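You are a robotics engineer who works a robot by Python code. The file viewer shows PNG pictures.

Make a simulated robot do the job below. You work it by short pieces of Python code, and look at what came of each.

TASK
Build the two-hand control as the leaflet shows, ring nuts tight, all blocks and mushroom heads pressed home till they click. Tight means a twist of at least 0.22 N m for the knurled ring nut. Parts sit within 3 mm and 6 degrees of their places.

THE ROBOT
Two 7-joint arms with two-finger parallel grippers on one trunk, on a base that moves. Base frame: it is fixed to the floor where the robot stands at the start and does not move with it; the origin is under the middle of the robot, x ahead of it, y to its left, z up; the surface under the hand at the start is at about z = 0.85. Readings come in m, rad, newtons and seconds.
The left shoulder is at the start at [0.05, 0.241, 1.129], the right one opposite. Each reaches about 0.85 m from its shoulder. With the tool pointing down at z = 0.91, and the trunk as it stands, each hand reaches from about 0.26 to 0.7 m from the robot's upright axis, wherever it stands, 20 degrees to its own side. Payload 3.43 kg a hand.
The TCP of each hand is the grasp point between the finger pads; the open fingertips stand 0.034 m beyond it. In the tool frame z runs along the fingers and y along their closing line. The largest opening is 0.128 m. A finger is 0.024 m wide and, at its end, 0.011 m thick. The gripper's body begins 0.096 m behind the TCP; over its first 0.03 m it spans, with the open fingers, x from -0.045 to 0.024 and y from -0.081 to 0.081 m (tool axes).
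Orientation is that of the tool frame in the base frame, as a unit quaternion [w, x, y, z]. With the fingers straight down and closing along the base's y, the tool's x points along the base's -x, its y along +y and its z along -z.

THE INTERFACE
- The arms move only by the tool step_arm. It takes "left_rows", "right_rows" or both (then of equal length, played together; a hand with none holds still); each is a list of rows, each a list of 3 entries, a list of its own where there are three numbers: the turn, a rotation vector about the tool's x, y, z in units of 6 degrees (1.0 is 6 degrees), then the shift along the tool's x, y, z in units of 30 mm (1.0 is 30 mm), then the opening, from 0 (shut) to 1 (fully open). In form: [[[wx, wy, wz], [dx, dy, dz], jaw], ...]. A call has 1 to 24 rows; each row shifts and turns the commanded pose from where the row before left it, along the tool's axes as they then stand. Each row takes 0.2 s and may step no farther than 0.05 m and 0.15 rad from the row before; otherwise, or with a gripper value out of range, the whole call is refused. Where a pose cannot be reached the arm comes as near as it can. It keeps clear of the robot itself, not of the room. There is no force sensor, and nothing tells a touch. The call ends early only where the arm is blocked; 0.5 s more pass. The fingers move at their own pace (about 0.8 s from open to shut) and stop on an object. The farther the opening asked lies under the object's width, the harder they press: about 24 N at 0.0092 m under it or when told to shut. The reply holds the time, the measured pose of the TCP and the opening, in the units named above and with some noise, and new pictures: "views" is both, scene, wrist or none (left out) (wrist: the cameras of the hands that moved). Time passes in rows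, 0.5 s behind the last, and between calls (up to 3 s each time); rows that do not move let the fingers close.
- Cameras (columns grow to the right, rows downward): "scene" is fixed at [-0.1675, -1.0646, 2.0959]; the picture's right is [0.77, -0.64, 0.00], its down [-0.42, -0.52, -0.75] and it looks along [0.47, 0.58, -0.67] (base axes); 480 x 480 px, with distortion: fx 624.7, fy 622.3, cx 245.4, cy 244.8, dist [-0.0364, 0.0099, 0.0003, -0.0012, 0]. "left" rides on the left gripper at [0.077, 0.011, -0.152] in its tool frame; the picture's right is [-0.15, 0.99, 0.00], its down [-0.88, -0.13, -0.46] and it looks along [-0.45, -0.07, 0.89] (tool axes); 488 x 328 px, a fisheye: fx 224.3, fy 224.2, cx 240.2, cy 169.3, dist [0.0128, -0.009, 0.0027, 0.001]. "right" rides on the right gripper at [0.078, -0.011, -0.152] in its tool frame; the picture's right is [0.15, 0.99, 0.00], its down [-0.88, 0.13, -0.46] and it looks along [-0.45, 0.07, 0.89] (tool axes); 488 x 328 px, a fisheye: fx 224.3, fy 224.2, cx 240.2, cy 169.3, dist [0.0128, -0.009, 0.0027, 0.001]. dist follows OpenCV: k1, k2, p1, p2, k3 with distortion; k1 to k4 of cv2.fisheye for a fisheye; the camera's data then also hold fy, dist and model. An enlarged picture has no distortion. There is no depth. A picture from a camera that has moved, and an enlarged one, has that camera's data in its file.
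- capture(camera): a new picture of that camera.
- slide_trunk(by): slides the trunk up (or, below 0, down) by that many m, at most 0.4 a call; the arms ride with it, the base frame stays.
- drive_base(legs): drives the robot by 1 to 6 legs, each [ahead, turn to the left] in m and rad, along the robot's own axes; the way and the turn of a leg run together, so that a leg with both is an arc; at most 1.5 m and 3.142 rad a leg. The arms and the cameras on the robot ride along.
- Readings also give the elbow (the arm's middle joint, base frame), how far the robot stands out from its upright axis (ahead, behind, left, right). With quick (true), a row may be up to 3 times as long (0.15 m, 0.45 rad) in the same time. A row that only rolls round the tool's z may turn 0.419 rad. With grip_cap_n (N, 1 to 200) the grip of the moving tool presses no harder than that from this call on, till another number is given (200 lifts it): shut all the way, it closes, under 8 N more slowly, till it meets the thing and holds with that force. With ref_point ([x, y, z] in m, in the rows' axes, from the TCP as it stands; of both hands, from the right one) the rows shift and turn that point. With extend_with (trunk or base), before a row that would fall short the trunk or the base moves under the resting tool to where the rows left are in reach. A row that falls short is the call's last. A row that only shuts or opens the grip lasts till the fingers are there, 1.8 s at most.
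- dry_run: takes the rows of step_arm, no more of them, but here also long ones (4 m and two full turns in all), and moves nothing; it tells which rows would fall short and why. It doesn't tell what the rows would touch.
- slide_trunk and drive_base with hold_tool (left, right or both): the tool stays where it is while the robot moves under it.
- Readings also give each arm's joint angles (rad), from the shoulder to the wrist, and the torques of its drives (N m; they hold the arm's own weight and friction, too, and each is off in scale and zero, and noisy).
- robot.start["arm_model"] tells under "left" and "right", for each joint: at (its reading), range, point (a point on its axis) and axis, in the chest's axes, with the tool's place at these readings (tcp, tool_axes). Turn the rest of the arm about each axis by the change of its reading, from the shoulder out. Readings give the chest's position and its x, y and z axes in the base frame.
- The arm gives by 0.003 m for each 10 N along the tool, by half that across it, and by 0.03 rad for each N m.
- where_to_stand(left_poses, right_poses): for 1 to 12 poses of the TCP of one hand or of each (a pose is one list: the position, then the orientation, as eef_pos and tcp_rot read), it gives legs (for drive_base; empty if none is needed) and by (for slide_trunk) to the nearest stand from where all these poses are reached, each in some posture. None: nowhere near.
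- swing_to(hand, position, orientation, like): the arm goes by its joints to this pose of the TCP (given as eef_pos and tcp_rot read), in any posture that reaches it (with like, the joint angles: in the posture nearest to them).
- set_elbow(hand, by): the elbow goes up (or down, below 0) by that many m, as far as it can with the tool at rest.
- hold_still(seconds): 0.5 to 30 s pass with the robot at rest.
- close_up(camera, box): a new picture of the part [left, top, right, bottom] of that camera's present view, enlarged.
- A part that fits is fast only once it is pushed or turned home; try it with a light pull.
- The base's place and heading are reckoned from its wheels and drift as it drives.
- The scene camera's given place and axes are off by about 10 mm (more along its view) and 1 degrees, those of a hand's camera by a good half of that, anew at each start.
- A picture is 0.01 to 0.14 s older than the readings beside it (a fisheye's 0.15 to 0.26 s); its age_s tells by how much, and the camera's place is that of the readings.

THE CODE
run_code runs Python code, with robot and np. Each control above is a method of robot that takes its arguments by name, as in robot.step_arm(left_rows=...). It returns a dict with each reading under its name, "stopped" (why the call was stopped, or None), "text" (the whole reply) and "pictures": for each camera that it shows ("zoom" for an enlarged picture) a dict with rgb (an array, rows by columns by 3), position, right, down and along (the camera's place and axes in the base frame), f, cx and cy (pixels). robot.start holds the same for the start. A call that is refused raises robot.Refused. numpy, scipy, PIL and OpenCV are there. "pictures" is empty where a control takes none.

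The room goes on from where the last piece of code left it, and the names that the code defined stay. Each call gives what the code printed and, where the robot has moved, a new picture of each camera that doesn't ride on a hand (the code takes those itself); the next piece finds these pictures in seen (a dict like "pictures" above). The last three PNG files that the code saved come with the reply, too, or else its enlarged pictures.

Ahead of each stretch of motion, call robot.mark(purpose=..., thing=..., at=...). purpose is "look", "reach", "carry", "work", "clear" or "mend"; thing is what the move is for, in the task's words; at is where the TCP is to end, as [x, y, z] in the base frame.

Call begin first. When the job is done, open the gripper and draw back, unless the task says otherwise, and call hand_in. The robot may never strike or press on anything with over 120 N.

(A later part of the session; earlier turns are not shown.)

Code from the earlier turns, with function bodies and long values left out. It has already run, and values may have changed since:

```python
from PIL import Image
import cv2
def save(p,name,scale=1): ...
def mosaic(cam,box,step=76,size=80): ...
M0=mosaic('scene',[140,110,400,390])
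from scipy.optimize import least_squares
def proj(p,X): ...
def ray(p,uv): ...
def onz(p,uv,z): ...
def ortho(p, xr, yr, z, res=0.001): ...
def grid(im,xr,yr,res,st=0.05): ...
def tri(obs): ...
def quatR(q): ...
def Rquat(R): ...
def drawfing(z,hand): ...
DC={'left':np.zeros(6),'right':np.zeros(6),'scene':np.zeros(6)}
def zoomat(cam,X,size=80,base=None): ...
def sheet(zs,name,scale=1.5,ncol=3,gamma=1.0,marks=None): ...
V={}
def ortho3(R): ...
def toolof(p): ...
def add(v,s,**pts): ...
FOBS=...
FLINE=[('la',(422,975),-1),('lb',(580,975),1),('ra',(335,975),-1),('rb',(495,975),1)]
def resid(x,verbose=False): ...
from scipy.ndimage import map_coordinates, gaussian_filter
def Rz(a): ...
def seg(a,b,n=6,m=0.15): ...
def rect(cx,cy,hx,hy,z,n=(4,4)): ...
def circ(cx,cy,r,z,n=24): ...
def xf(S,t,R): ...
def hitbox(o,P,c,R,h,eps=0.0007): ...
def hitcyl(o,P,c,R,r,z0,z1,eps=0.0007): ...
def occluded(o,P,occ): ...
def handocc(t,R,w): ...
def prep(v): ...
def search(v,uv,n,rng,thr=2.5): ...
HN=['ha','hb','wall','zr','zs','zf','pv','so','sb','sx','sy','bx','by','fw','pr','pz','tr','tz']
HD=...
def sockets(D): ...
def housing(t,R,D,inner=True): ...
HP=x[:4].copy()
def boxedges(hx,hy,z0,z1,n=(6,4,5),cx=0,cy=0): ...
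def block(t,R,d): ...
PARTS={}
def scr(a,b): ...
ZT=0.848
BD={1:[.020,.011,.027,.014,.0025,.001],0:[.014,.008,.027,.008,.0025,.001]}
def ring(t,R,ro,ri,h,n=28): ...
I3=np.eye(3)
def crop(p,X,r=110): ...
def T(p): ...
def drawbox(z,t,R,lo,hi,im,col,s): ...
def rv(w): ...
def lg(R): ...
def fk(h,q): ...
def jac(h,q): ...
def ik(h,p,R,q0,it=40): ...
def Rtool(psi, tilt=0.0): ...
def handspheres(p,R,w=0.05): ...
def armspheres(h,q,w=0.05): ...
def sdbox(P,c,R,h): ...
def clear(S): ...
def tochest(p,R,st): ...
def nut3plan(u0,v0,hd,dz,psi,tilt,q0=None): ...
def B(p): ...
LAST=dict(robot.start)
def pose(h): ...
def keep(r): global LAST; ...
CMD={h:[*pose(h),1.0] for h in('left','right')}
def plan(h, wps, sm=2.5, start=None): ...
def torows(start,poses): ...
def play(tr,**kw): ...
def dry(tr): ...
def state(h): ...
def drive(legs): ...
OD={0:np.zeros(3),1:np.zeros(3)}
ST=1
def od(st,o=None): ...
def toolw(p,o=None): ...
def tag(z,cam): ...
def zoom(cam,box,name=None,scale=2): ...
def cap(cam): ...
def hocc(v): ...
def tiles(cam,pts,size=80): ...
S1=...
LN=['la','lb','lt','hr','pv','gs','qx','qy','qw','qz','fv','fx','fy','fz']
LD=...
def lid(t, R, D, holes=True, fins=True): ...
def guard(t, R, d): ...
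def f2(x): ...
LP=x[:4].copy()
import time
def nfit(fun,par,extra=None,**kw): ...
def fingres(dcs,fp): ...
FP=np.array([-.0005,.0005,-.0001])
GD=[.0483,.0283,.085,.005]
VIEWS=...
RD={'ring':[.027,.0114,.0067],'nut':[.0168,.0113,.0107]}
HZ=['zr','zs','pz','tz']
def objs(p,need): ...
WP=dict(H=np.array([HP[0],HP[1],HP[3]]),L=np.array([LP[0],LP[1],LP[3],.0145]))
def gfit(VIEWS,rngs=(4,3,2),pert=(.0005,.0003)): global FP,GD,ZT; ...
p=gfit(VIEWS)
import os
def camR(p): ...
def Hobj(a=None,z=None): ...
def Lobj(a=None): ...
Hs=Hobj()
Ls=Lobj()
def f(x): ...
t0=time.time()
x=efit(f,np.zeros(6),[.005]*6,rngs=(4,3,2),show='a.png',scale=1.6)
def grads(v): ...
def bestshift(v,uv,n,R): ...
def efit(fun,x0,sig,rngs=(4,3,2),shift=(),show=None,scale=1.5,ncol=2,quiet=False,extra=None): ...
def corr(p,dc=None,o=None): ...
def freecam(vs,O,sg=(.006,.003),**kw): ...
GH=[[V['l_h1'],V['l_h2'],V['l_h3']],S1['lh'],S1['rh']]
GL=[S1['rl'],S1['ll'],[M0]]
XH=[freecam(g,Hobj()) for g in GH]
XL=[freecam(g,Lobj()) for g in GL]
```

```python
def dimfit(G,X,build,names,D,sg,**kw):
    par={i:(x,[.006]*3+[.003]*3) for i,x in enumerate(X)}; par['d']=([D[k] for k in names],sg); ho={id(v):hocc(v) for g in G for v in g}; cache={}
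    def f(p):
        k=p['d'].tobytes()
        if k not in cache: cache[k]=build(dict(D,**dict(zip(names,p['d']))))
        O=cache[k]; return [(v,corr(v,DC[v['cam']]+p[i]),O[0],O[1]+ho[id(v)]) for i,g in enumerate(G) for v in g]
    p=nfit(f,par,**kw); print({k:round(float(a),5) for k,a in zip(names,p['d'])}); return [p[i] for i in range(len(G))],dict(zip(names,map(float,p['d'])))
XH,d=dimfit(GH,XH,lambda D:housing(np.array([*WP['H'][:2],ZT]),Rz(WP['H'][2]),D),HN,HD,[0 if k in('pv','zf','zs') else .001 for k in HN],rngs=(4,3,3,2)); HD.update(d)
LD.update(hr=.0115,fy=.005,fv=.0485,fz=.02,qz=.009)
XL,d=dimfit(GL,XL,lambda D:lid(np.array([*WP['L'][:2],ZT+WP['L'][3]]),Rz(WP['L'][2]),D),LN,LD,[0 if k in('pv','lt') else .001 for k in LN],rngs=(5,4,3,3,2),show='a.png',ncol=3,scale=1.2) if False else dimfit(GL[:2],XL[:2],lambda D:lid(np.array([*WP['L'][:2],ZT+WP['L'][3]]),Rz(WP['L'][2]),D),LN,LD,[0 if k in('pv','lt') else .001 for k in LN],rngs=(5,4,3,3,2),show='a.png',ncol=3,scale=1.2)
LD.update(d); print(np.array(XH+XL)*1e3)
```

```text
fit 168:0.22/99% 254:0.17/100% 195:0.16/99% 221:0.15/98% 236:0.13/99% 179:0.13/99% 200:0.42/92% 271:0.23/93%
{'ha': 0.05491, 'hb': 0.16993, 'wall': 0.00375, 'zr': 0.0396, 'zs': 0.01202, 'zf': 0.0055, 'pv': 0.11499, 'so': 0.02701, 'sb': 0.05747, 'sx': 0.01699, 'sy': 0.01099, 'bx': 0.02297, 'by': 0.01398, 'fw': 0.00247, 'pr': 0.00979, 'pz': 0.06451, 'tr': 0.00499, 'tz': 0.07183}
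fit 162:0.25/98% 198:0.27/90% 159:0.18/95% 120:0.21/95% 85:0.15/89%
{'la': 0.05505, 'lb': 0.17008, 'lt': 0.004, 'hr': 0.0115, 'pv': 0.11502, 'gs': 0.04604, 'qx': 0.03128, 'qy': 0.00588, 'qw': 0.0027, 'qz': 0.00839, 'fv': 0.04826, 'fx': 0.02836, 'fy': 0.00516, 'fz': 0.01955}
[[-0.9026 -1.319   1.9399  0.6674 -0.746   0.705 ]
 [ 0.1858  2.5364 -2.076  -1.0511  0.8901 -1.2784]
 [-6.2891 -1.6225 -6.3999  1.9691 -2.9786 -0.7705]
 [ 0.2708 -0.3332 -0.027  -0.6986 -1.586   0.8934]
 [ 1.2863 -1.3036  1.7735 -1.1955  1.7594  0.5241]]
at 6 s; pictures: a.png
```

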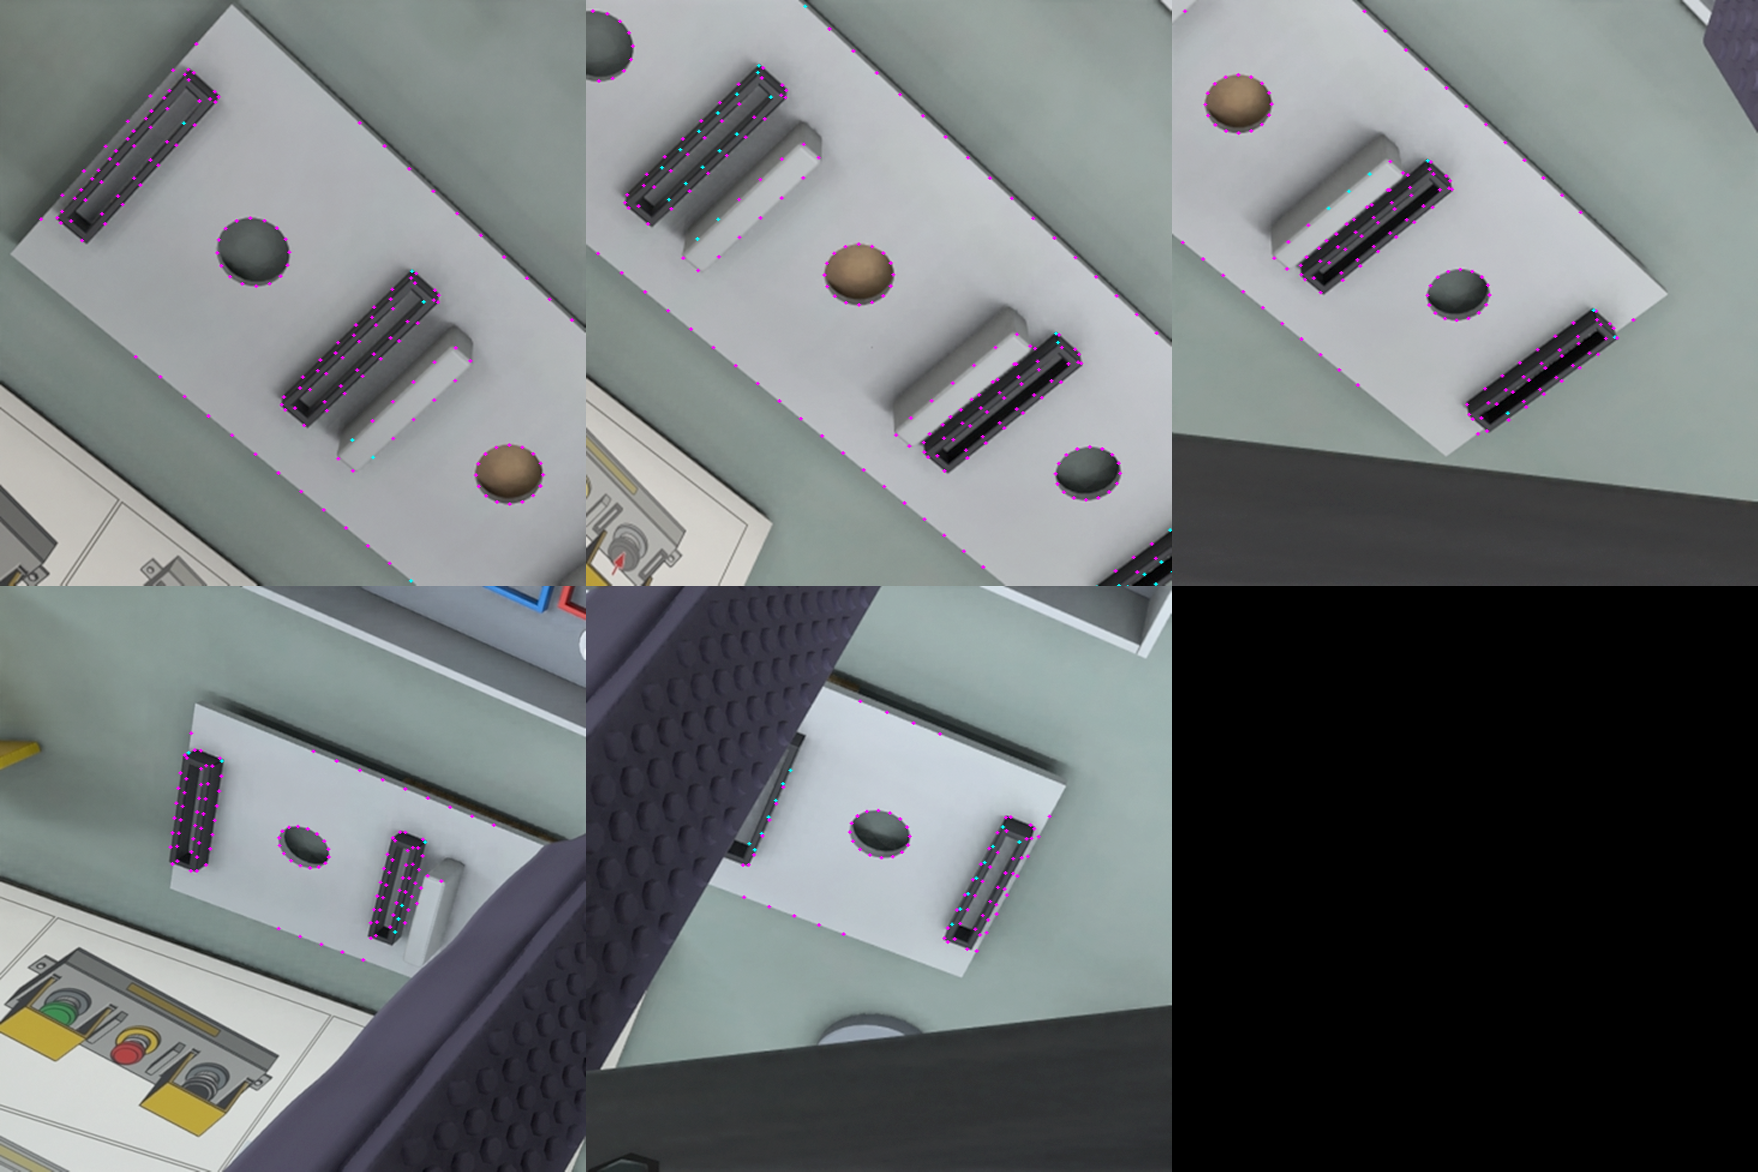

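```python
Z3=np.zeros(3)
def model(k,t=Z3,R=I3):
    if k=='H': return housing(t,R,HD)
    if k=='L': return lid(t,R,LD)
    if k[:5]=='guard': return guard(t,R,GD)
    if 'ring' in k: return ring(t,R,*RD['ring'])
    if 'nut' in k: return ring(t,R,*RD['nut'])
    return block(t,R,BD[k in('blue','yellow')])
def opose(k,a=None,zt=None):
    a=(WP[k] if k in WP else PARTS[k]) if a is None else a; zt=ZT if zt is None else zt
    return np.array([a[0],a[1],zt+(a[3] if len(a)>3 else 0)]),Rz(a[2]) if len(a)>2 else I3
DB=[]
def match(vs,k,shift=(14,6),store=True,occ=(),sg=(.004,.002),**kw):
    t,R=opose(k); O=model(k,t,R); x=freecam2(vs,(O[0],O[1]+list(occ)),sg,shift=shift,**kw)
    out=[dict(v={a:b for a,b in v.items() if a not in('g','gx','gy','ho')},k=k,X=(X-t)@R,q=q,n=n) for v,X,q,n in efit.D if len(X)>8]
    if store: DB.extend(out)
    return out
def freecam2(vs,O,sg,**kw):
    ho=[hocc(v) for v in vs]
    return efit(lambda x:[(v,corr(v,DC[v['cam']]+x),O[0],O[1]+o) for v,o in zip(vs,ho)],np.zeros(6),[sg[0]]*3+[sg[1]]*3,**kw)
for g in GH+[[V['rb'],V['r_g1']]]: match(g,'H',shift=(14,6,4))
for g in GL: match(g,'L',shift=(14,6,4))
for v,o in VIEWS:
    for k in o:
        if k not in('H','L'): print(k,v['cam'],v.get('st',0),end=' '); match([v],k,shift=(10,4))
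skey=lambda v:v['cam']+str(tuple(np.r_[v['position'],v['right']]))
def gsolve(DB,pert=(.0007,.0003),verbose=True,fixcam=False):
    global ZT,FP
    par={c:(DC[c],[0 if fixcam else .006]*6) for c in DC}; par.update(zt=([ZT],[0 if fixcam else .003]),fp=(FP,[0 if fixcam else .0004]*3))
    for d in DB:
        k=d['k']; a=WP[k] if k in WP else PARTS[k]; par[k]=(a,[.005,.005,.05,.003][:len(a)]); v=d['v']; d['key']=skey(v); d['od']='od%d'%v.get('st',0) if v['cam']!='scene' else 'od0'
        if d['od']!='od0': par[d['od']]=(OD[v['st']],[.005,.005,.02])
        if v['cam']!='scene': par[d['key']]=(np.zeros(6),[pert[0]]*3+[pert[1]]*3)
    ks=list(par); ix=np.cumsum([0]+[len(par[k][0]) for k in ks]); sl={k:slice(ix[i],ix[i+1]) for i,k in enumerate(ks)}
    x0=np.concatenate([par[k][0] for k in ks]); sg=np.concatenate([par[k][1] for k in ks]); x=x0.copy()
    def blk(d,x):
        g=lambda k,df:x[sl[k]] if k in sl else df
        v=d['v']; c=corr(v,g(v['cam'],0)+g(d['key'],0),g(d['od'],Z3)); t,R=opose(d['k'],x[sl[d['k']]],x[sl['zt']][0])
        return ((proj(c,d['X']@R.T+t)-d['q'])*d['n']).sum(1)/(0.5*max(1,np.sqrt(len(d['X'])/40)))
    blocks=[(lambda x,d=d:blk(d,x),[k for k in(d['v']['cam'],d['key'],d['od'],d['k'],'zt') if k in sl]) for d in DB]
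    blocks.append((lambda x:fingres({c:x[sl[c]] for c in DC},x[sl['fp']]),['left','right','fp']))
    fr=sg>0
    for it in range(4):
        A=np.diag(1/np.maximum(sg,1e-9)**2); b=-(x-x0)/np.maximum(sg,1e-9)**2; rs=[]
        for f,dep in blocks:
            r=f(x); id_=np.concatenate([np.arange(len(x))[sl[k]] for k in dep]); J=np.zeros((len(r),len(id_)))
            for j,i in enumerate(id_):
                if fr[i]: y=x.copy(); y[i]+=1e-6; J[:,j]=(f(y)-r)/1e-6
            w=1/(1+(r/2)**2) if it else np.ones(len(r)); A[np.ix_(id_,id_)]+=J.T@(J*w[:,None]); b[id_]-=J.T@(r*w); rs.append(np.sqrt(np.mean(r**2)))
        x[fr]+=np.linalg.solve(A[np.ix_(fr,fr)],b[fr])
    sd=np.zeros(len(x)); sd[fr]=np.sqrt(np.diag(np.linalg.inv(A[np.ix_(fr,fr)])))
    for k in ks:
        a=x[sl[k]].copy()
        if k in DC: DC[k]=a
        elif k=='zt': ZT=float(a[0])
        elif k=='fp': FP=a
        elif k[:2]=='od': OD[int(k[2:])]=a
        elif '(' not in k: (WP if k in WP else PARTS)[k]=a
        if verbose and (k in DC or k in('zt','fp','H') or k[:2]=='od'): print(k,(a*1e3).round(2),(sd[sl[k]]*1e3).round(2))
        if verbose>1 and '(' in k: print(k[:5],(a*1e3).round(2))
    if verbose: print('rms',np.round(rs,1))
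t0=time.time(); gsolve(DB,verbose=2); print(time.time()-t0)
```

```text
fit 168:0.21/99% 254:0.17/100% 195:0.15/99%
fit 221:0.15/98% 236:0.13/99% 179:0.13/98%
fit 202:0.45/93% 269:0.21/94%
fit 32:0.08/100% 35:0.08/100%
fit 162:0.25/98% 198:0.26/90% 159:0.17/96%
fit 124:0.22/94% 82:0.13/89%
fit 293:0.21/98%
green1 right 0 fit 10:0.11/100%
blue right 0 fit 57:0.16/100%
blue left 0 fit 59:0.17/93%
yellow left 0 fit 59:0.31/89%
yellow right 0 fit 61:0.35/91%
red2 right 0 fit 18:0.17/77%
red1 right 0 fit 61:0.22/98%
guard2 right 0 fit 42:0.16/100%
blue scene 0 fit 60:0.15/100%
yellow scene 0 fit 61:0.23/93%
red1 scene 0 fit 51:0.23/98%
red2 scene 0 fit 59:0.28/100%
guard1 scene 0 fit 64:0.45/84%
guard2 scene 0 fit 85:0.18/98%
nut1 scene 0 fit 63:0.20/95%
gring2 scene 0 fit 62:0.20/98%
red3 scene 0 fit 61:0.34/95%
red4 scene 0 fit 58:0.22/96%
yring scene 0 fit 62:0.18/100%
gring1 scene 0 fit 63:0.18/95%
nut2 scene 0 fit 63:0.23/96%
nut3 scene 0 fit 62:0.18/100%
guard1 right 1 fit 74:0.36/87%
red1 right 1 fit 49:0.28/91%
nut1 right 1 fit 49:0.26/97%
guard2 right 1 fit 81:0.18/100%
red2 right 1 fit 60:0.29/98%
nut1 right 1 fit 60:0.18/96%
gring2 right 1 fit 63:0.11/98%
red1 right 1 fit 60:0.28/93%
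green1 left 1 fit 61:0.17/100%
red1 left 1 fit 61:0.26/98%
left [-7.86  4.13  1.49  1.67  0.45  5.04] [0.63 0.63 0.61 0.15 0.24 1.02]
right [-10.31  -6.58  -2.63  -0.99   7.58   7.55] [0.62 0.6  0.61 0.14 0.24 1.02]
scene [ 5.51  3.02  2.41  0.86  0.85 12.29] [0.32 0.58 0.51 0.97 0.84 0.97]
zt [846.89] [0.98]
fp [-0.57  0.02 -0.15] [0.07 0.32 0.39]
H [ 534.99  178.92 -161.51] [0.45 0.27 0.73]
left( [ 0.52 -0.22  0.02  0.18 -0.29  0.6 ]
od1 [-0.82  4.36 11.75] [0.38 0.39 0.68]
left( [-1.14 -0.15 -0.5  -0.49  0.88 -0.37]
right [ 0.09 -0.19 -0.85  0.65 -0.64  0.26]
right [ 0.5   0.77  0.35 -0.2   0.13 -0.47]
rms [0.3 0.2 0.2 0.3 0.2 0.3 0.5 0.4 0.6 0.4 0.4 0.5 0.4 0.5 0.6 0.4 0.7 0.5 0.7 0.9 0.8 0.6 0.9 0.6 0.5 0.7 1.3 1.1 0.8 0.5 1.  0.6 0.7 0.8 0.5 0.6 0.6
 0.5 1.  1.  0.9 0.6 1.1 0.6 0.5 0.9 0.5 0.7 0.5]
0.6832144260406494
at 6 s; pictures: none, as the robot has not moved
```

```python
def Bp(p): return np.array(p,float)@Rz(WP['H'][2]).T+[*WP['H'][:2],ZT]   # bench (housing) frame -> world
def Tp(p): return (np.array(p,float)-[*WP['H'][:2],ZT])@Rz(WP['H'][2])
def W2R(p,R=None):
    Ro,to=od(ST); return (Ro.T@(np.array(p)-to),None if R is None else Ro.T@R)
def R2W(p,R):
    Ro,to=od(ST); return Ro@p+to,Ro@R
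def wp(p,R,j=None,v=.044):
    Ro,to=od(ST); return (None if p is None else Ro.T@(np.array(p)-to),None if R is None else Ro.T@R,j,v)
def chest():
    hd=LAST['robot x, y, heading'][2]; return np.array(LAST['chest position']),Rz(hd)
OBST={}
def obstacles():
    o={'housing':(Bp([0,0,.02]),Rz(WP['H'][2]),np.array([.055,.17,.02]))}
    for k in('guard1','guard2'):
        if k not in DONE: t,R=opose(k); o[k]=(t+[0,0,.042],R,np.array([.049,.028,.043]))
    o.update(OBST); return o
DONE=set()
def check(tr,w=None,ret=False):
    o,Rb=chest(); n=max(len(t) for t in tr.values()); q={h:np.array(LAST[h+'_joint angles']) for h in CMD}; best={}; emax={h:0 for h in tr}; qs={h:[] for h in tr}; ob=obstacles()
    for i in range(n):
        S={}
        for h in CMD:
            p,R,j=tr[h][min(i,len(tr[h])-1)] if h in tr else CMD[h]
            if h in tr:
                q[h],e=ik(h,Rb.T@(p-o),Rb.T@R,q[h]); emax[h]=max(emax[h],e); qs[h].append(q[h])
            s=armspheres(h,q[h],j*.128); Ro,to=od(ST); s[:,:3]=(s[:,:3]@Rb.T+o)@Ro.T+to; S[h]=s
            if h in tr:
                c=clear(np.c_[Tp(s[:,:3]),s[:,3]]); c.update({k:(sdbox(s[:,:3],*b)-s[:,3]).min() for k,b in ob.items()})
                for k,a in c.items():
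                    if a<best.get((h,k),(9,))[0]: best[(h,k)]=(a,i)
        d=(np.linalg.norm(S['left'][:,None,:3]-S['right'][None,:,:3],axis=2)-S['left'][:,3:]-S['right'][:,3]).min()
        if d<best.get(('arms',''),(9,))[0]: best[('arms','')]=(d,i)
    print('rows',n,'near:',{'%s %s'%k:'%.3f@%d'%a for k,a in best.items() if a[0]<.05})
    for h in tr: print(h,'ik err %.4f'%emax[h],'q end',q[h].round(2),'q7 range',np.array(qs[h])[:,6].min().round(2),np.array(qs[h])[:,6].max().round(2))
    print(dry(tr))
def grasp_block(k,psi0,tilt=0,up=0,tip=.011):
    t,R=opose(k); a=PARTS[k][2]+np.pi/2; a+=np.pi*np.round((psi0-a)/np.pi); Rt=Rtool(a,tilt)
    return t+[0,0,tip]+.004*np.sin(tilt)*np.array([np.cos(a),np.sin(a),0])-Rt[:,2]*(.034+up),Rt
d2r=np.pi/180
pr,Rr=grasp_block('red3',80*d2r,15*d2r,.045,.012); pl,Rl=grasp_block('green1',-100*d2r,0,.045)
tr={'right':plan('right',[wp(Bp([.27,-.47,.22]),Rtool(60*d2r,10*d2r),.45),wp(pr-Rr[:,2]*.04,Rr,.42),wp(pr,Rr,.42,.03)]),
    'left':plan('left',[wp(pl+[0,0,.07],Rl,.42),wp(pl,Rl,.42,.03)])}
check(tr)
```

```text
rows 19 near: {'right leaf': '0.041@17'}
right ik err 0.0442 q end [ 2.21  1.2  -2.53  0.86  2.22 -1.37 -1.26] q7 range -1.26 1.27
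left ik err 0.0000 q end [ 1.54  0.44 -1.38  1.28  1.49 -1.74 -1.05] q7 range -1.05 1.37
right hand would fall short: row 7, 8, 9, 10, 11 (row 7: joint 1, 6 at its end (1 is at the shoulder); short by 0.009 m and 0.017 rad; another posture of the arm reaches the last pose; with extend_with the robot looks for a place from which the rows are in reach)
at 6 s; pictures: scene
```

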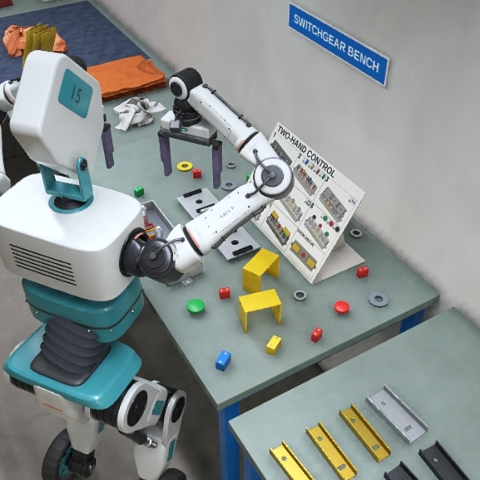

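```python
tr={'right':plan('right',[wp(Bp([.14,-.27,.19]),Rtool(40*d2r,5*d2r),.6),wp(Bp([.31,-.46,.15]),Rtool(62*d2r,13*d2r),.45),wp(pr-Rr[:,2]*.03,Rr,.42),wp(pr,Rr,.42,.03)]),
    'left':plan('left',[wp(pl+[0,0,.07],Rl,.42),wp(pl,Rl,.42,.03)])}
check(tr)
```

```text
rows 19 near: {'right leaf': '0.041@17'}
right ik err 0.0000 q end [ 1.69  1.29 -1.61  0.86  1.79 -1.55 -1.18] q7 range -1.18 1.29
left ik err 0.0000 q end [ 1.54  0.44 -1.38  1.28  1.49 -1.74 -1.05] q7 range -1.05 1.37
every row is in reach
at 6 s; pictures: scene
```

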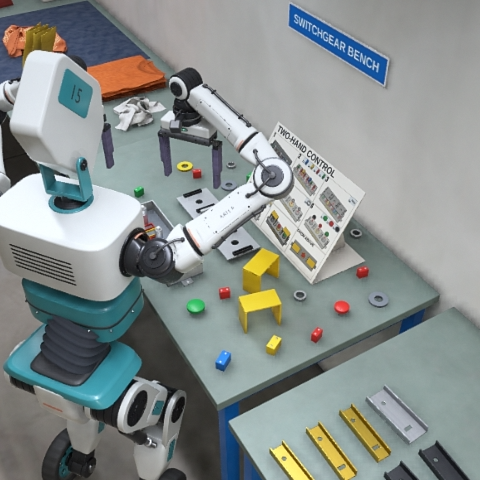

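```python
robot.mark(purpose='reach',thing='red block and green block',at=pr.tolist())
play({h:t[:11] for h,t in tr.items()})
ok=True
for h in CMD:
    state(h); ok&=np.linalg.norm(pose(h)[0]-CMD[h][0])<.005
if ok:
    r=play({h:(t[11:] or [t[-1]]) for h,t in tr.items()}); print(r['text'])
    for h in CMD: state(h)
    zr=zoomat('right',opose('red3')[0]+[0,0,.015],80); zl=zoomat('left',opose('green1')[0]+[0,0,.015],80)
    a=cap('right'); b=cap('left'); sheet([zr,zl,a['rgb'],b['rgb']],'a.png',1.5,2)
```

```text
left p [0.5678 0.3987 1.0498] err mm [ 1.62  1.53 -1.11] rot mrad [-0.1  3.4  4.1] w 0.0769 q [ 1.89  0.54 -1.53  1.49  1.83 -1.8  -0.3 ] tau [13.9   0.06  5.98 -0.88 -0.01 -0.08 -0.02]
right p [ 0.7307 -0.2729  1.007 ] err mm [ 3.63  3.23 -0.22] rot mrad [ 2.2 -0.3 -1.6] w 0.0632 q [ 2.05  1.73 -1.62  1.81  1.69 -1.82 -0.39] tau [ 4.14 -5.01  6.33  0.42  0.02  0.14 -0.06]
time: 11.6
left_eef_pos: [0.627, 0.4258, 0.9378]
left_tcp_rot: [0.002, 0.652, 0.758, -0.001]
left_grip_width: 0.0542
left_joint angles: [1.667, 0.449, -1.581, 1.278, 1.649, -1.623, -1.051]
left_joint torques: [15.35, 0.46, 6.09, -0.22, 0.0, -0.11, -0.06]
left_elbow: [0.3414, 0.5154, 1.1592]
right_eef_pos: [0.8896, -0.321, 0.934]
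right_tcp_rot: [0.106, -0.563, 0.816, 0.073]
right_grip_width: 0.0541
right_joint angles: [1.85, 1.295, -1.862, 0.873, 1.883, -1.503, -1.183]
right_joint torques: [10.35, -3.32, 5.12, 0.41, 0.22, 0.1, 0.02]
right_elbow: [0.567, -0.3658, 1.15]
left joints allow a turn about the tool's z of: [1.92, -4.014]
right joints allow a turn about the tool's z of: [4.189, -1.745]
trunk travel left (down, up): [-0.3, 0.101]
robot x, y, heading: [0.196, 0.0467, 0.457]
stands out: [0.623, 0.28, 0.421, 0.75]
chest position: [0.1965, 0.0455, 1.1288]
chest axes: [[0.8964, 0.4433, 0.0], [-0.4433, 0.8964, -0.0001], [0.0, 0.0001, 1.0]]
left p [0.6273 0.4256 0.9379] err mm [ 1.33 -0.03  0.99] rot mrad [-7.5  0.3 -0.7] w 0.0542 q [ 1.67  0.45 -1.58  1.28  1.65 -1.62 -1.05] tau [15.35  0.46  6.09 -0.22  0.   -0.11 -0.06]
right p [ 0.8916 -0.3211  0.9349] err mm [ 0.62 -0.95 -0.31] rot mrad [ 0.   0.7 -3.3] w 0.0541 q [ 1.85  1.3  -1.86  0.87  1.88 -1.5  -1.18] tau [10.35 -3.32  5.12  0.41  0.22  0.1   0.02]
at 12 s; pictures: scene, a.png
```

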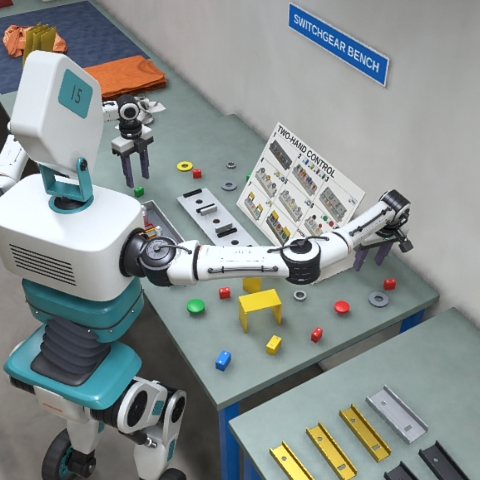

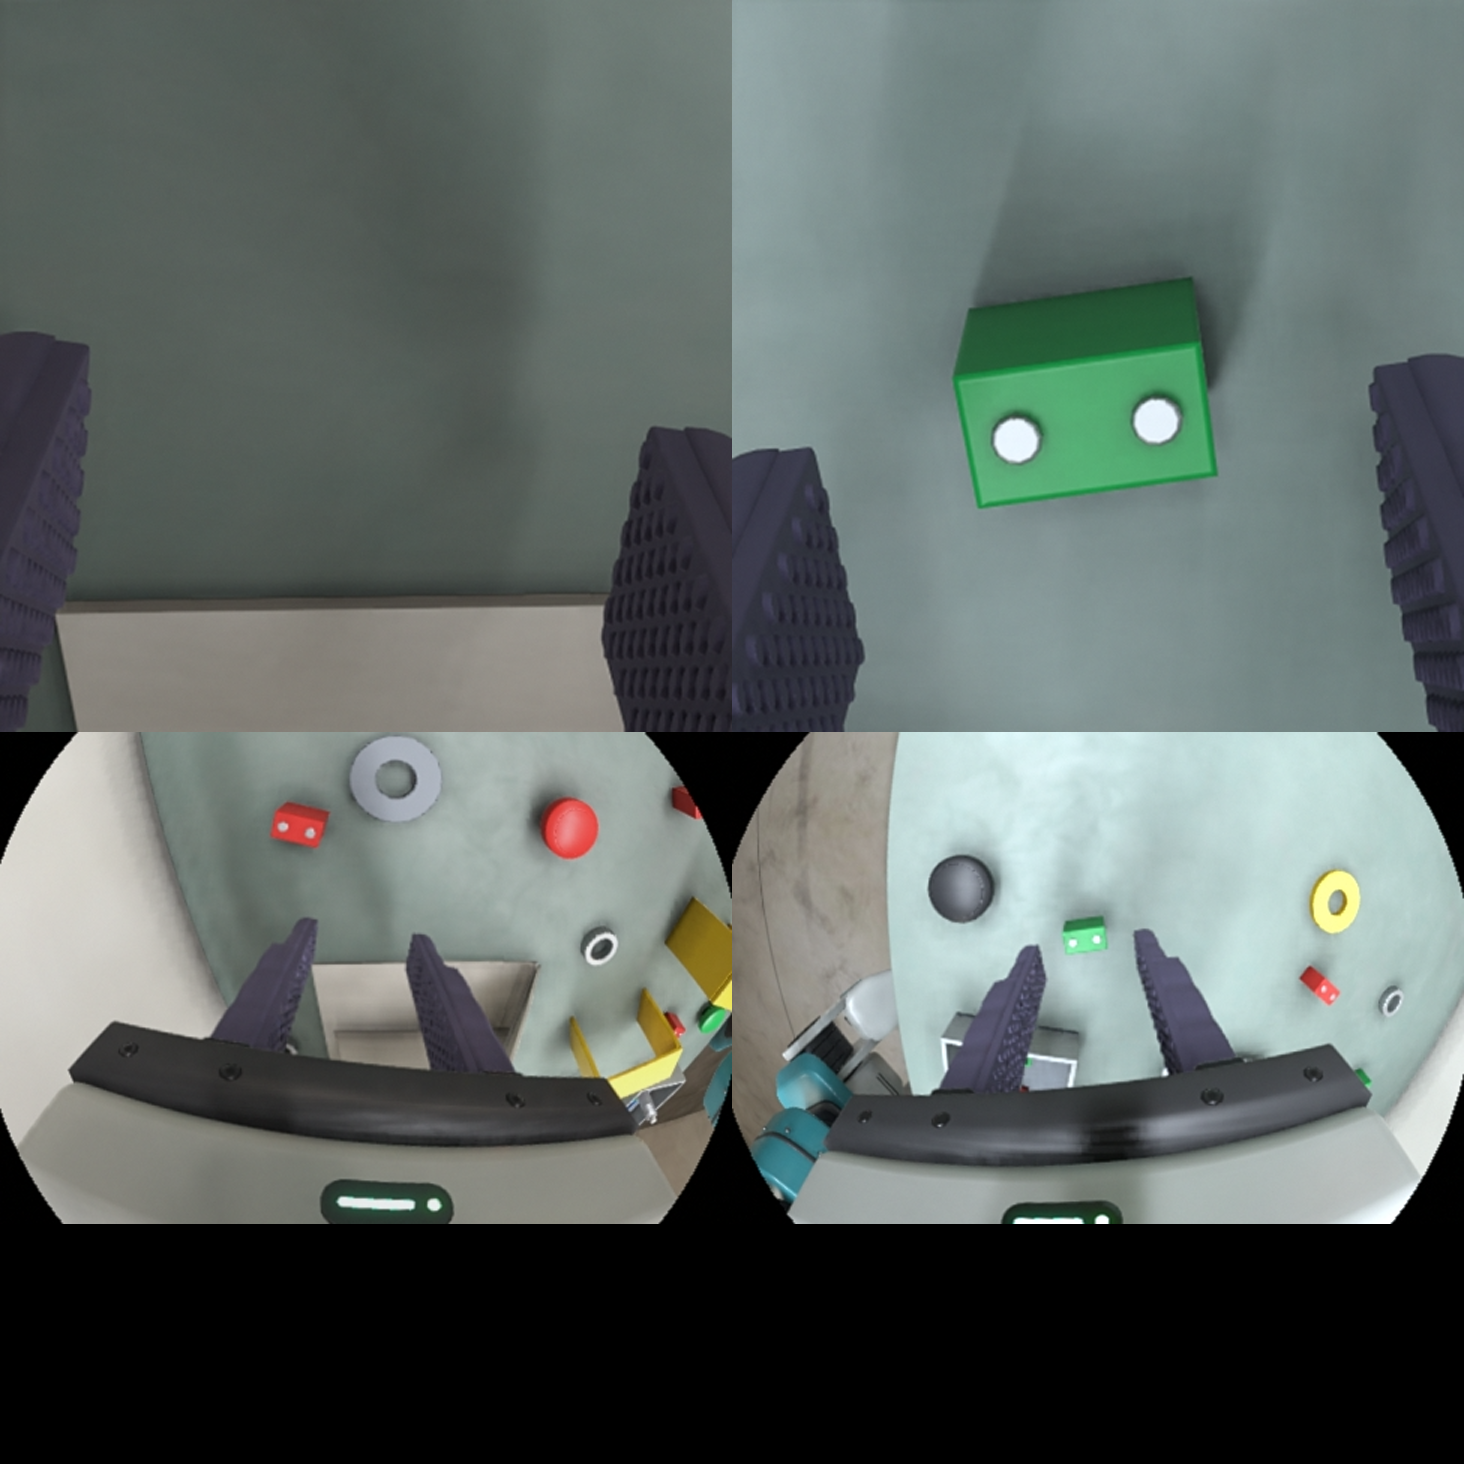

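```python
print(tr['right'][-1][0], min((p+R[:,2]*.034)[2] for p,R,j in tr['right'])-ZT)
DB[:]=[d for d in DB if d['k']!='red3']
def findblock(k,z,uvs):
    p=onz(corr(z),uvs,ZT+.028); PARTS[k]=np.array(scr(*p))
old=PARTS['red3'].copy()
findblock('red3',a,np.array([(283,826-732),(310,832-732)])/1.5); print(PARTS['red3'],old)
z1=zoomat('right',opose('red3')[0]+[0,0,.015],80); z2=zoomat('right',opose('gring2')[0],80); zs=zoomat('scene',opose('red3')[0]+[-.03,0.01,.015],80)
match([z1],'red3',shift=(20,6),sg=(.01,.004)); match([zs],'red3',shift=(14,6)); match([z2],'gring2',shift=(20,6)); match([zs],'gring2'); match([zoomat('right',opose('nut1')[0],70)],'nut1',shift=(20,6))
match([zl],'green1',shift=(20,6)); match([zoomat('left',opose('yring')[0],70)],'yring',shift=(20,6)); match([zoomat('left',opose('red4')[0],60)],'red4',shift=(20,6)); match([zoomat('left',opose('nut2')[0],60)],'nut2',shift=(20,6))
gsolve(DB,verbose=2); print(Tp(opose('red3')[0]),np.degrees(PARTS['red3'][2]-WP['H'][2]))
zf=zoomat('right',Bp([.47,-.30,.02]),130); zg=zoomat('left',opose('green2')[0],50)
sheet([z1,zs,zf,zg],'a.png',1.3,2)
```

```text
[ 0.891  -0.3201  0.9352] 0.05546666218300822
[ 0.9244 -0.3724  2.652 ] [ 0.9026 -0.2933 -0.3498]
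fit 57:0.30/92%
fit 60:0.30/96%
fit 43:0.20/97%
fit 62:0.20/100%
fit 44:0.31/84%
fit 61:0.33/93%
fit 61:0.12/100%
fit 42:0.30/100%
fit 62:0.38/85%
left [-6.79  5.16  1.07  1.45  0.94  2.21] [0.55 0.51 0.51 0.12 0.22 0.53]
right [-10.5   -5.24  -2.24  -1.26   7.85   4.97] [0.57 0.52 0.5  0.13 0.22 0.54]
scene [ 5.62  3.45  2.2  -0.89 -0.76 13.08] [0.24 0.51 0.45 0.85 0.61 0.69]
zt [850.02] [0.53]
fp [-0.41  0.87 -0.26] [0.05 0.15 0.39]
H [ 533.94  179.08 -161.28] [0.32 0.27 0.65]
left( [-0.26 -0.47  0.19  0.01 -0.14  0.32]
od1 [-0.84  4.77 11.03] [0.33 0.32 0.58]
left( [-1.24 -0.12 -0.77 -0.57  1.15 -0.9 ]
right [ 0.3  -0.56 -1.64  0.92 -0.35 -0.07]
right [ 0.31  0.48 -0.19 -0.02  0.27 -0.41]
right [ 0.36  1.1   1.54 -0.1  -0.76  0.34]
left( [ 0.94 -0.06 -0.1  -0.   -0.44  0.5 ]
rms [0.3 0.2 0.2 0.3 0.2 0.3 0.5 0.4 0.6 0.4 0.4 0.5 0.4 0.5 0.6 0.4 0.7 0.5 0.7 0.9 0.9 0.5 1.  0.7 0.4 0.7 1.1 1.1 1.  0.7 1.  0.6 1.  0.5 0.6 0.8 0.5
 1.1 1.1 0.9 0.7 1.2 0.6 0.5 1.  0.6 0.7 1.1 1.1 1.  0.6 1.1 0.9 0.5 0.9 0.9 0.6]
[ 0.4729 -0.4834  0.    ] 160.15586945574984
at 12 s; pictures: a.png
```

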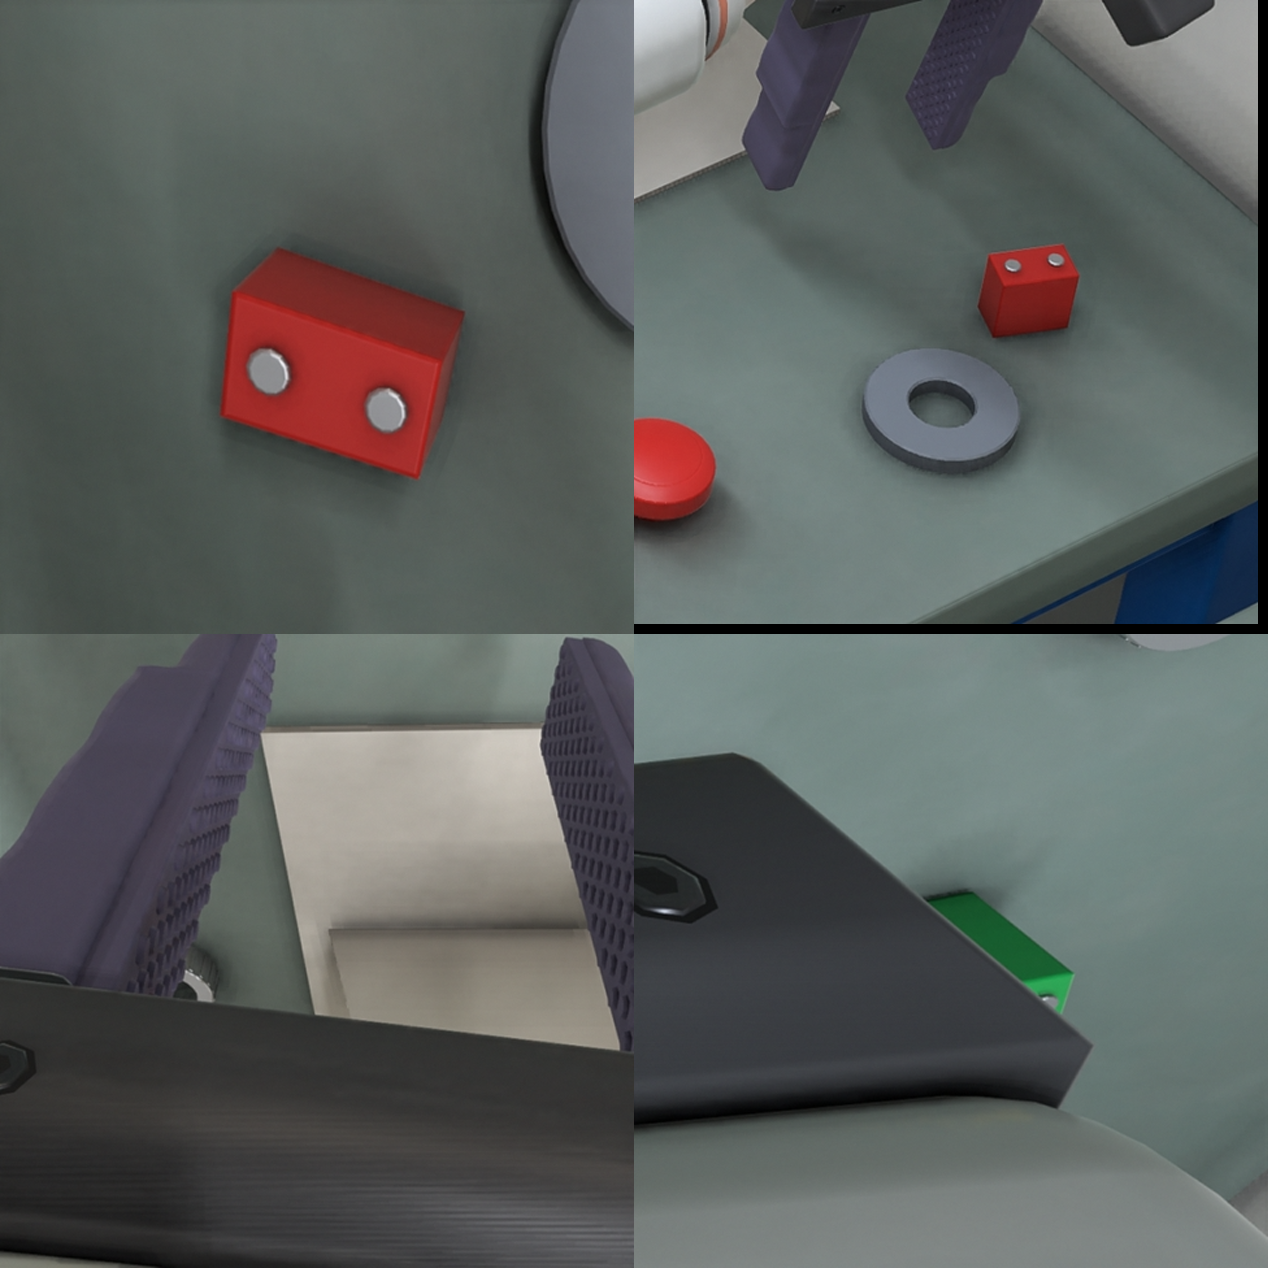

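```python
o,Rb=chest(); print(Tp(R2W(o,I3)[0]))
for tl in(0,8):
    pr,Rr=grasp_block('red3',70*d2r,tl*d2r,0,.012)
    tr={'right':plan('right',[wp(pr+[0,0,.045],Rr,.42),wp(pr,Rr,.42,.03)])}; check(tr)
    W=pr-Rr[:,2]*.236
    for dh in(0,8,14,20):
        S=R2W(o+Rz(LAST['robot x, y, heading'][2]+dh*d2r)@[.05,-.241,0],I3)[0]; print(dh,round(np.linalg.norm(W-S),4),end='; ')
    print()
for e in(.035,.2,.3,.4,.5):
    q=np.array(LAST['right_joint angles']); q[3]=e; P=fk('right',q)[2]; print(e,np.linalg.norm(P[5]-P[1]).round(4),end='; ')
pp,RR=W2R(pr,Rr); print(robot.where_to_stand(right_poses=[list(map(float,pp))+Rquat(RR)])['text'])
```

```text
[-0.3111 -0.1849  0.2788]
rows 7 near: {'right leaf': '0.044@0', 'right wall': '0.046@6'}
right ik err 0.0039 q end [ 1.61  0.91 -1.89  0.13  1.86 -1.55 -1.38] q7 range -1.38 -1.19
right hand would fall short: row 5 (row 5: the arm is stretched; short by 0.01 m and 0.017 rad; no clear posture reaches the last pose from here; it does with the base 0.1 m ahead and 0.0 to the left; it does with the tool turned by [-0.122, -0.227, 0.0] rad about the base axes; with extend_with the robot looks for a place from which the rows are in reach)
0 0.6163; 8 0.6021; 14 0.5956; 20 0.5929; 
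rows 6 near: {'right leaf': '0.047@0', 'right wall': '0.049@5'}
right ik err 0.0010 q end [ 1.6   0.97 -1.85  0.13  1.96 -1.53 -1.44] q7 range -1.44 -1.19
every row is in reach
0 0.6126; 8 0.6004; 14 0.5955; 20 0.5943; 
0.035 0.6106; 0.2 0.6109; 0.3 0.6091; 0.4 0.6058; 0.5 0.6009; legs: None
by: None
at 12 s; pictures: scene
```

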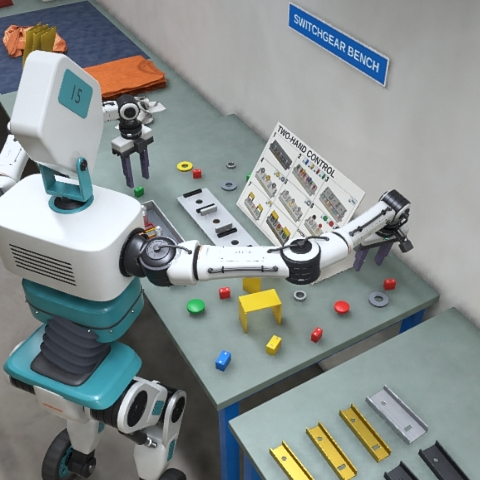

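```python
def drive(legs,**kw):
    global ST
    r=keep(robot.drive_base(legs=legs,**kw)); OD[ST+1]=OD[ST].copy(); ST+=1
    for h in CMD: CMD[h][:2]=pose(h)
    print(r['robot x, y, heading'],r['chest position'],'bench',Tp(R2W(chest()[0],I3)[0]),np.degrees(r['robot x, y, heading'][2]+OD[ST][2]-WP['H'][2]).round(1)); return r
pr,Rr=grasp_block('red3',70*d2r,0,0,.011)
robot.mark(purpose='mend',thing='red block',at=pr.tolist())
r=drive([[0,0.21]],hold_tool='both')
for h in CMD: state(h)
```

```text
STOPPED stopped in leg 1: the robot was blocked (the scanner: something stands in the base's way); the commanded pose is now the measured one
[0.1983, 0.0441, 0.528] [0.196, 0.047, 1.1276] bench [-0.3119 -0.1835  0.2776] 40.1
left p [0.6276 0.424  0.939 ] err mm [0. 0. 0.] rot mrad [-0.  0.  0.] w 0.0542 q [ 1.68  0.34 -1.6   1.18  1.66 -1.61 -1.1 ] tau [15.91  0.08  5.76 -0.29 -0.04 -0.08 -0.06]
right p [ 0.8893 -0.3219  0.9325] err mm [0. 0. 0.] rot mrad [ 0.  0. -0.] w 0.0541 q [ 1.88  1.42 -1.84  0.93  1.82 -1.53 -1.18] tau [ 7.6  -4.6   5.44  0.54  0.2   0.08 -0.01]
at 15 s; pictures: scene
```

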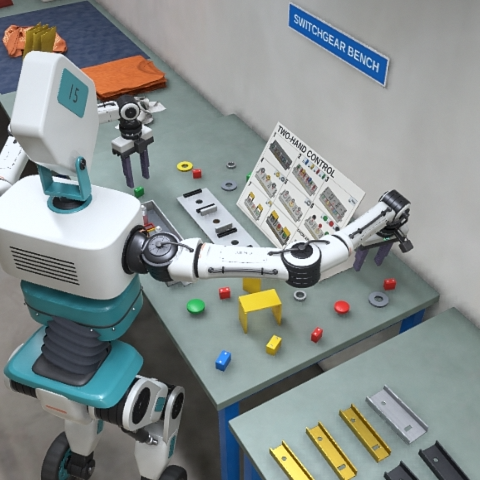

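```python
def look(h,k,size=80,shift=(20,6),**kw):
    z=zoomat(h,opose(k)[0]+[0,0,.012],size); print(h,k,end=' '); match([z],k,shift=shift,**kw); return z
for h,k in(('right','red3'),('right','gring2'),('right','nut1'),('left','green1'),('left','yring'),('left','red4')): look(h,k)
gsolve(DB,verbose=1)
pr,Rr=grasp_block('red3',70*d2r,0,0,.011); tip=pr+Rr[:,2]*.026
Rr=Rr@rv([-2*d2r,0,0]); pr=tip-Rr[:,2]*.026; print(Rr[:,2])
tr={'right':plan('right',[wp(pr+[0,0,.04],Rr,.40,.03)])}; check(tr)
```

```text
right red3 fit 55:0.39/92%
right gring2 fit 42:0.18/97%
right nut1 fit 49:0.31/89%
left green1 fit 60:0.24/98%
left yring fit 61:0.12/100%
left red4 fit 44:0.16/100%
left [-6.3   4.43  1.49  1.59  1.11  1.7 ] [0.53 0.47 0.47 0.12 0.21 0.46]
right [-10.32  -4.5   -1.42  -1.44   8.05   4.1 ] [0.54 0.48 0.46 0.12 0.21 0.47]
scene [ 6.03  3.63  2.68 -1.37 -0.28 13.07] [0.23 0.5  0.44 0.83 0.57 0.65]
zt [850.73] [0.47]
fp [-0.38  1.06 -0.39] [0.05 0.13 0.39]
H [ 533.71  178.96 -161.88] [0.3  0.27 0.63]
od1 [-1.06  4.81 10.87] [0.33 0.32 0.58]
od2 [-0.37  5.07 12.93] [0.38 0.38 0.66]
rms [0.3 0.2 0.2 0.3 0.2 0.3 0.5 0.4 0.7 0.3 0.4 0.5 0.4 0.5 0.6 0.4 0.7 0.5 0.7 0.9 0.9 0.5 1.  0.7 0.4 0.7 1.1 1.1 1.  0.8 0.9 0.6 1.  0.5 0.6 0.8 0.5
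 1.1 1.1 0.9 0.7 1.2 0.7 0.5 1.  0.6 0.7 1.  1.2 0.8 0.6 1.1 0.9 0.5 0.9 0.9 0.9 0.7 0.9 0.7 0.5 0.6 0.6]
[-0.0305  0.017  -0.9994]
rows 5 near: {'right leaf': '0.045@0', 'right wall': '0.043@3'}
right ik err 0.0056 q end [ 1.74  1.03 -1.91  0.17  1.78 -1.65 -1.39] q7 range -1.42 -1.18
right hand would fall short: row 5 (row 5: joint 4 at its end (1 is at the shoulder); short by 0.007 m and 0.017 rad; no clear posture reaches the last pose from here; it does with the base 0.1 m ahead and 0.0 to the left; it does with the tool turned by [-0.122, -0.227, 0.0] rad about the base axes; with extend_with the robot looks for a place from which the rows are in reach)
at 15 s; pictures: scene, 155_zoom.png, 157_zoom.png, 159_zoom.png
```

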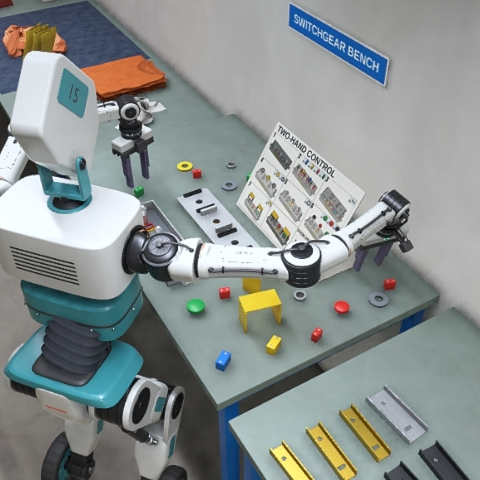

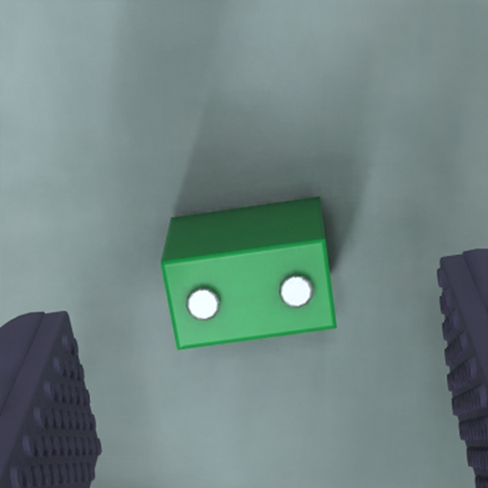

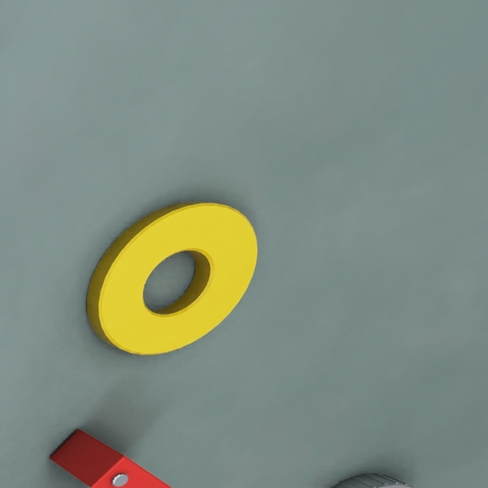

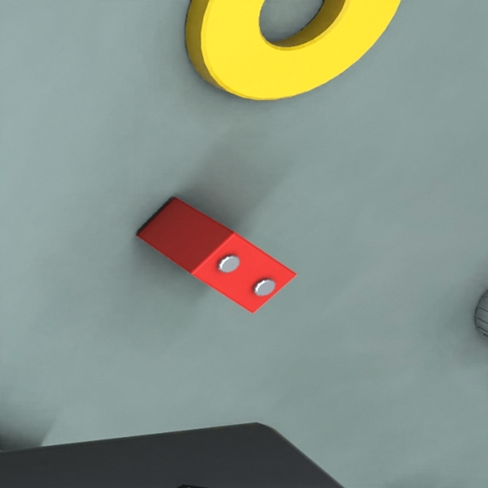

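```python
def gr3():
    pr,Rr=grasp_block('red3',70*d2r,0,0,.011); tip=pr+Rr[:,2]*.026
    Rr=Rr@rv([2*d2r,0,0]); return tip-Rr[:,2]*.026,Rr
pr,Rr=gr3(); print(Rr[:,2])
check({'right':plan('right',[wp(pr+[0,0,.035],Rr,.40,.03),wp(pr,Rr,.4,.02)])})
tr={'right':plan('right',[wp(pr+[0,0,.035],Rr,.40,.03)])}
if 'every row' in dry(tr):
    play(tr); state('right'); z=look('right','red3'); look('right','gring2'); gsolve(DB,verbose=0); print(gr3()[0]-pr); sheet([z],'a.png',1,1)
```

```text
[ 0.0305 -0.017  -0.9994]
rows 7 near: {'right leaf': '0.044@0', 'right wall': '0.047@6'}
right ik err 0.0000 q end [ 1.73  1.2  -1.91  0.54  1.75 -1.49 -1.2 ] q7 range -1.2 -1.17
every row is in reach
right p [ 0.9162 -0.3831  0.9309] err mm [1.64 0.61 0.18] rot mrad [-1.4  3.5 -1.1] w 0.0511 q [ 1.8   1.17 -1.87  0.5   1.67 -1.58 -1.21] tau [10.73 -2.91  3.04 -0.08 -0.14  0.13  0.04]
right red3 fit 45:0.33/93%
right gring2 fit 47:0.12/100%
[-0.0001 -0.0001  0.0001]
at 16 s; pictures: scene, a.png
```

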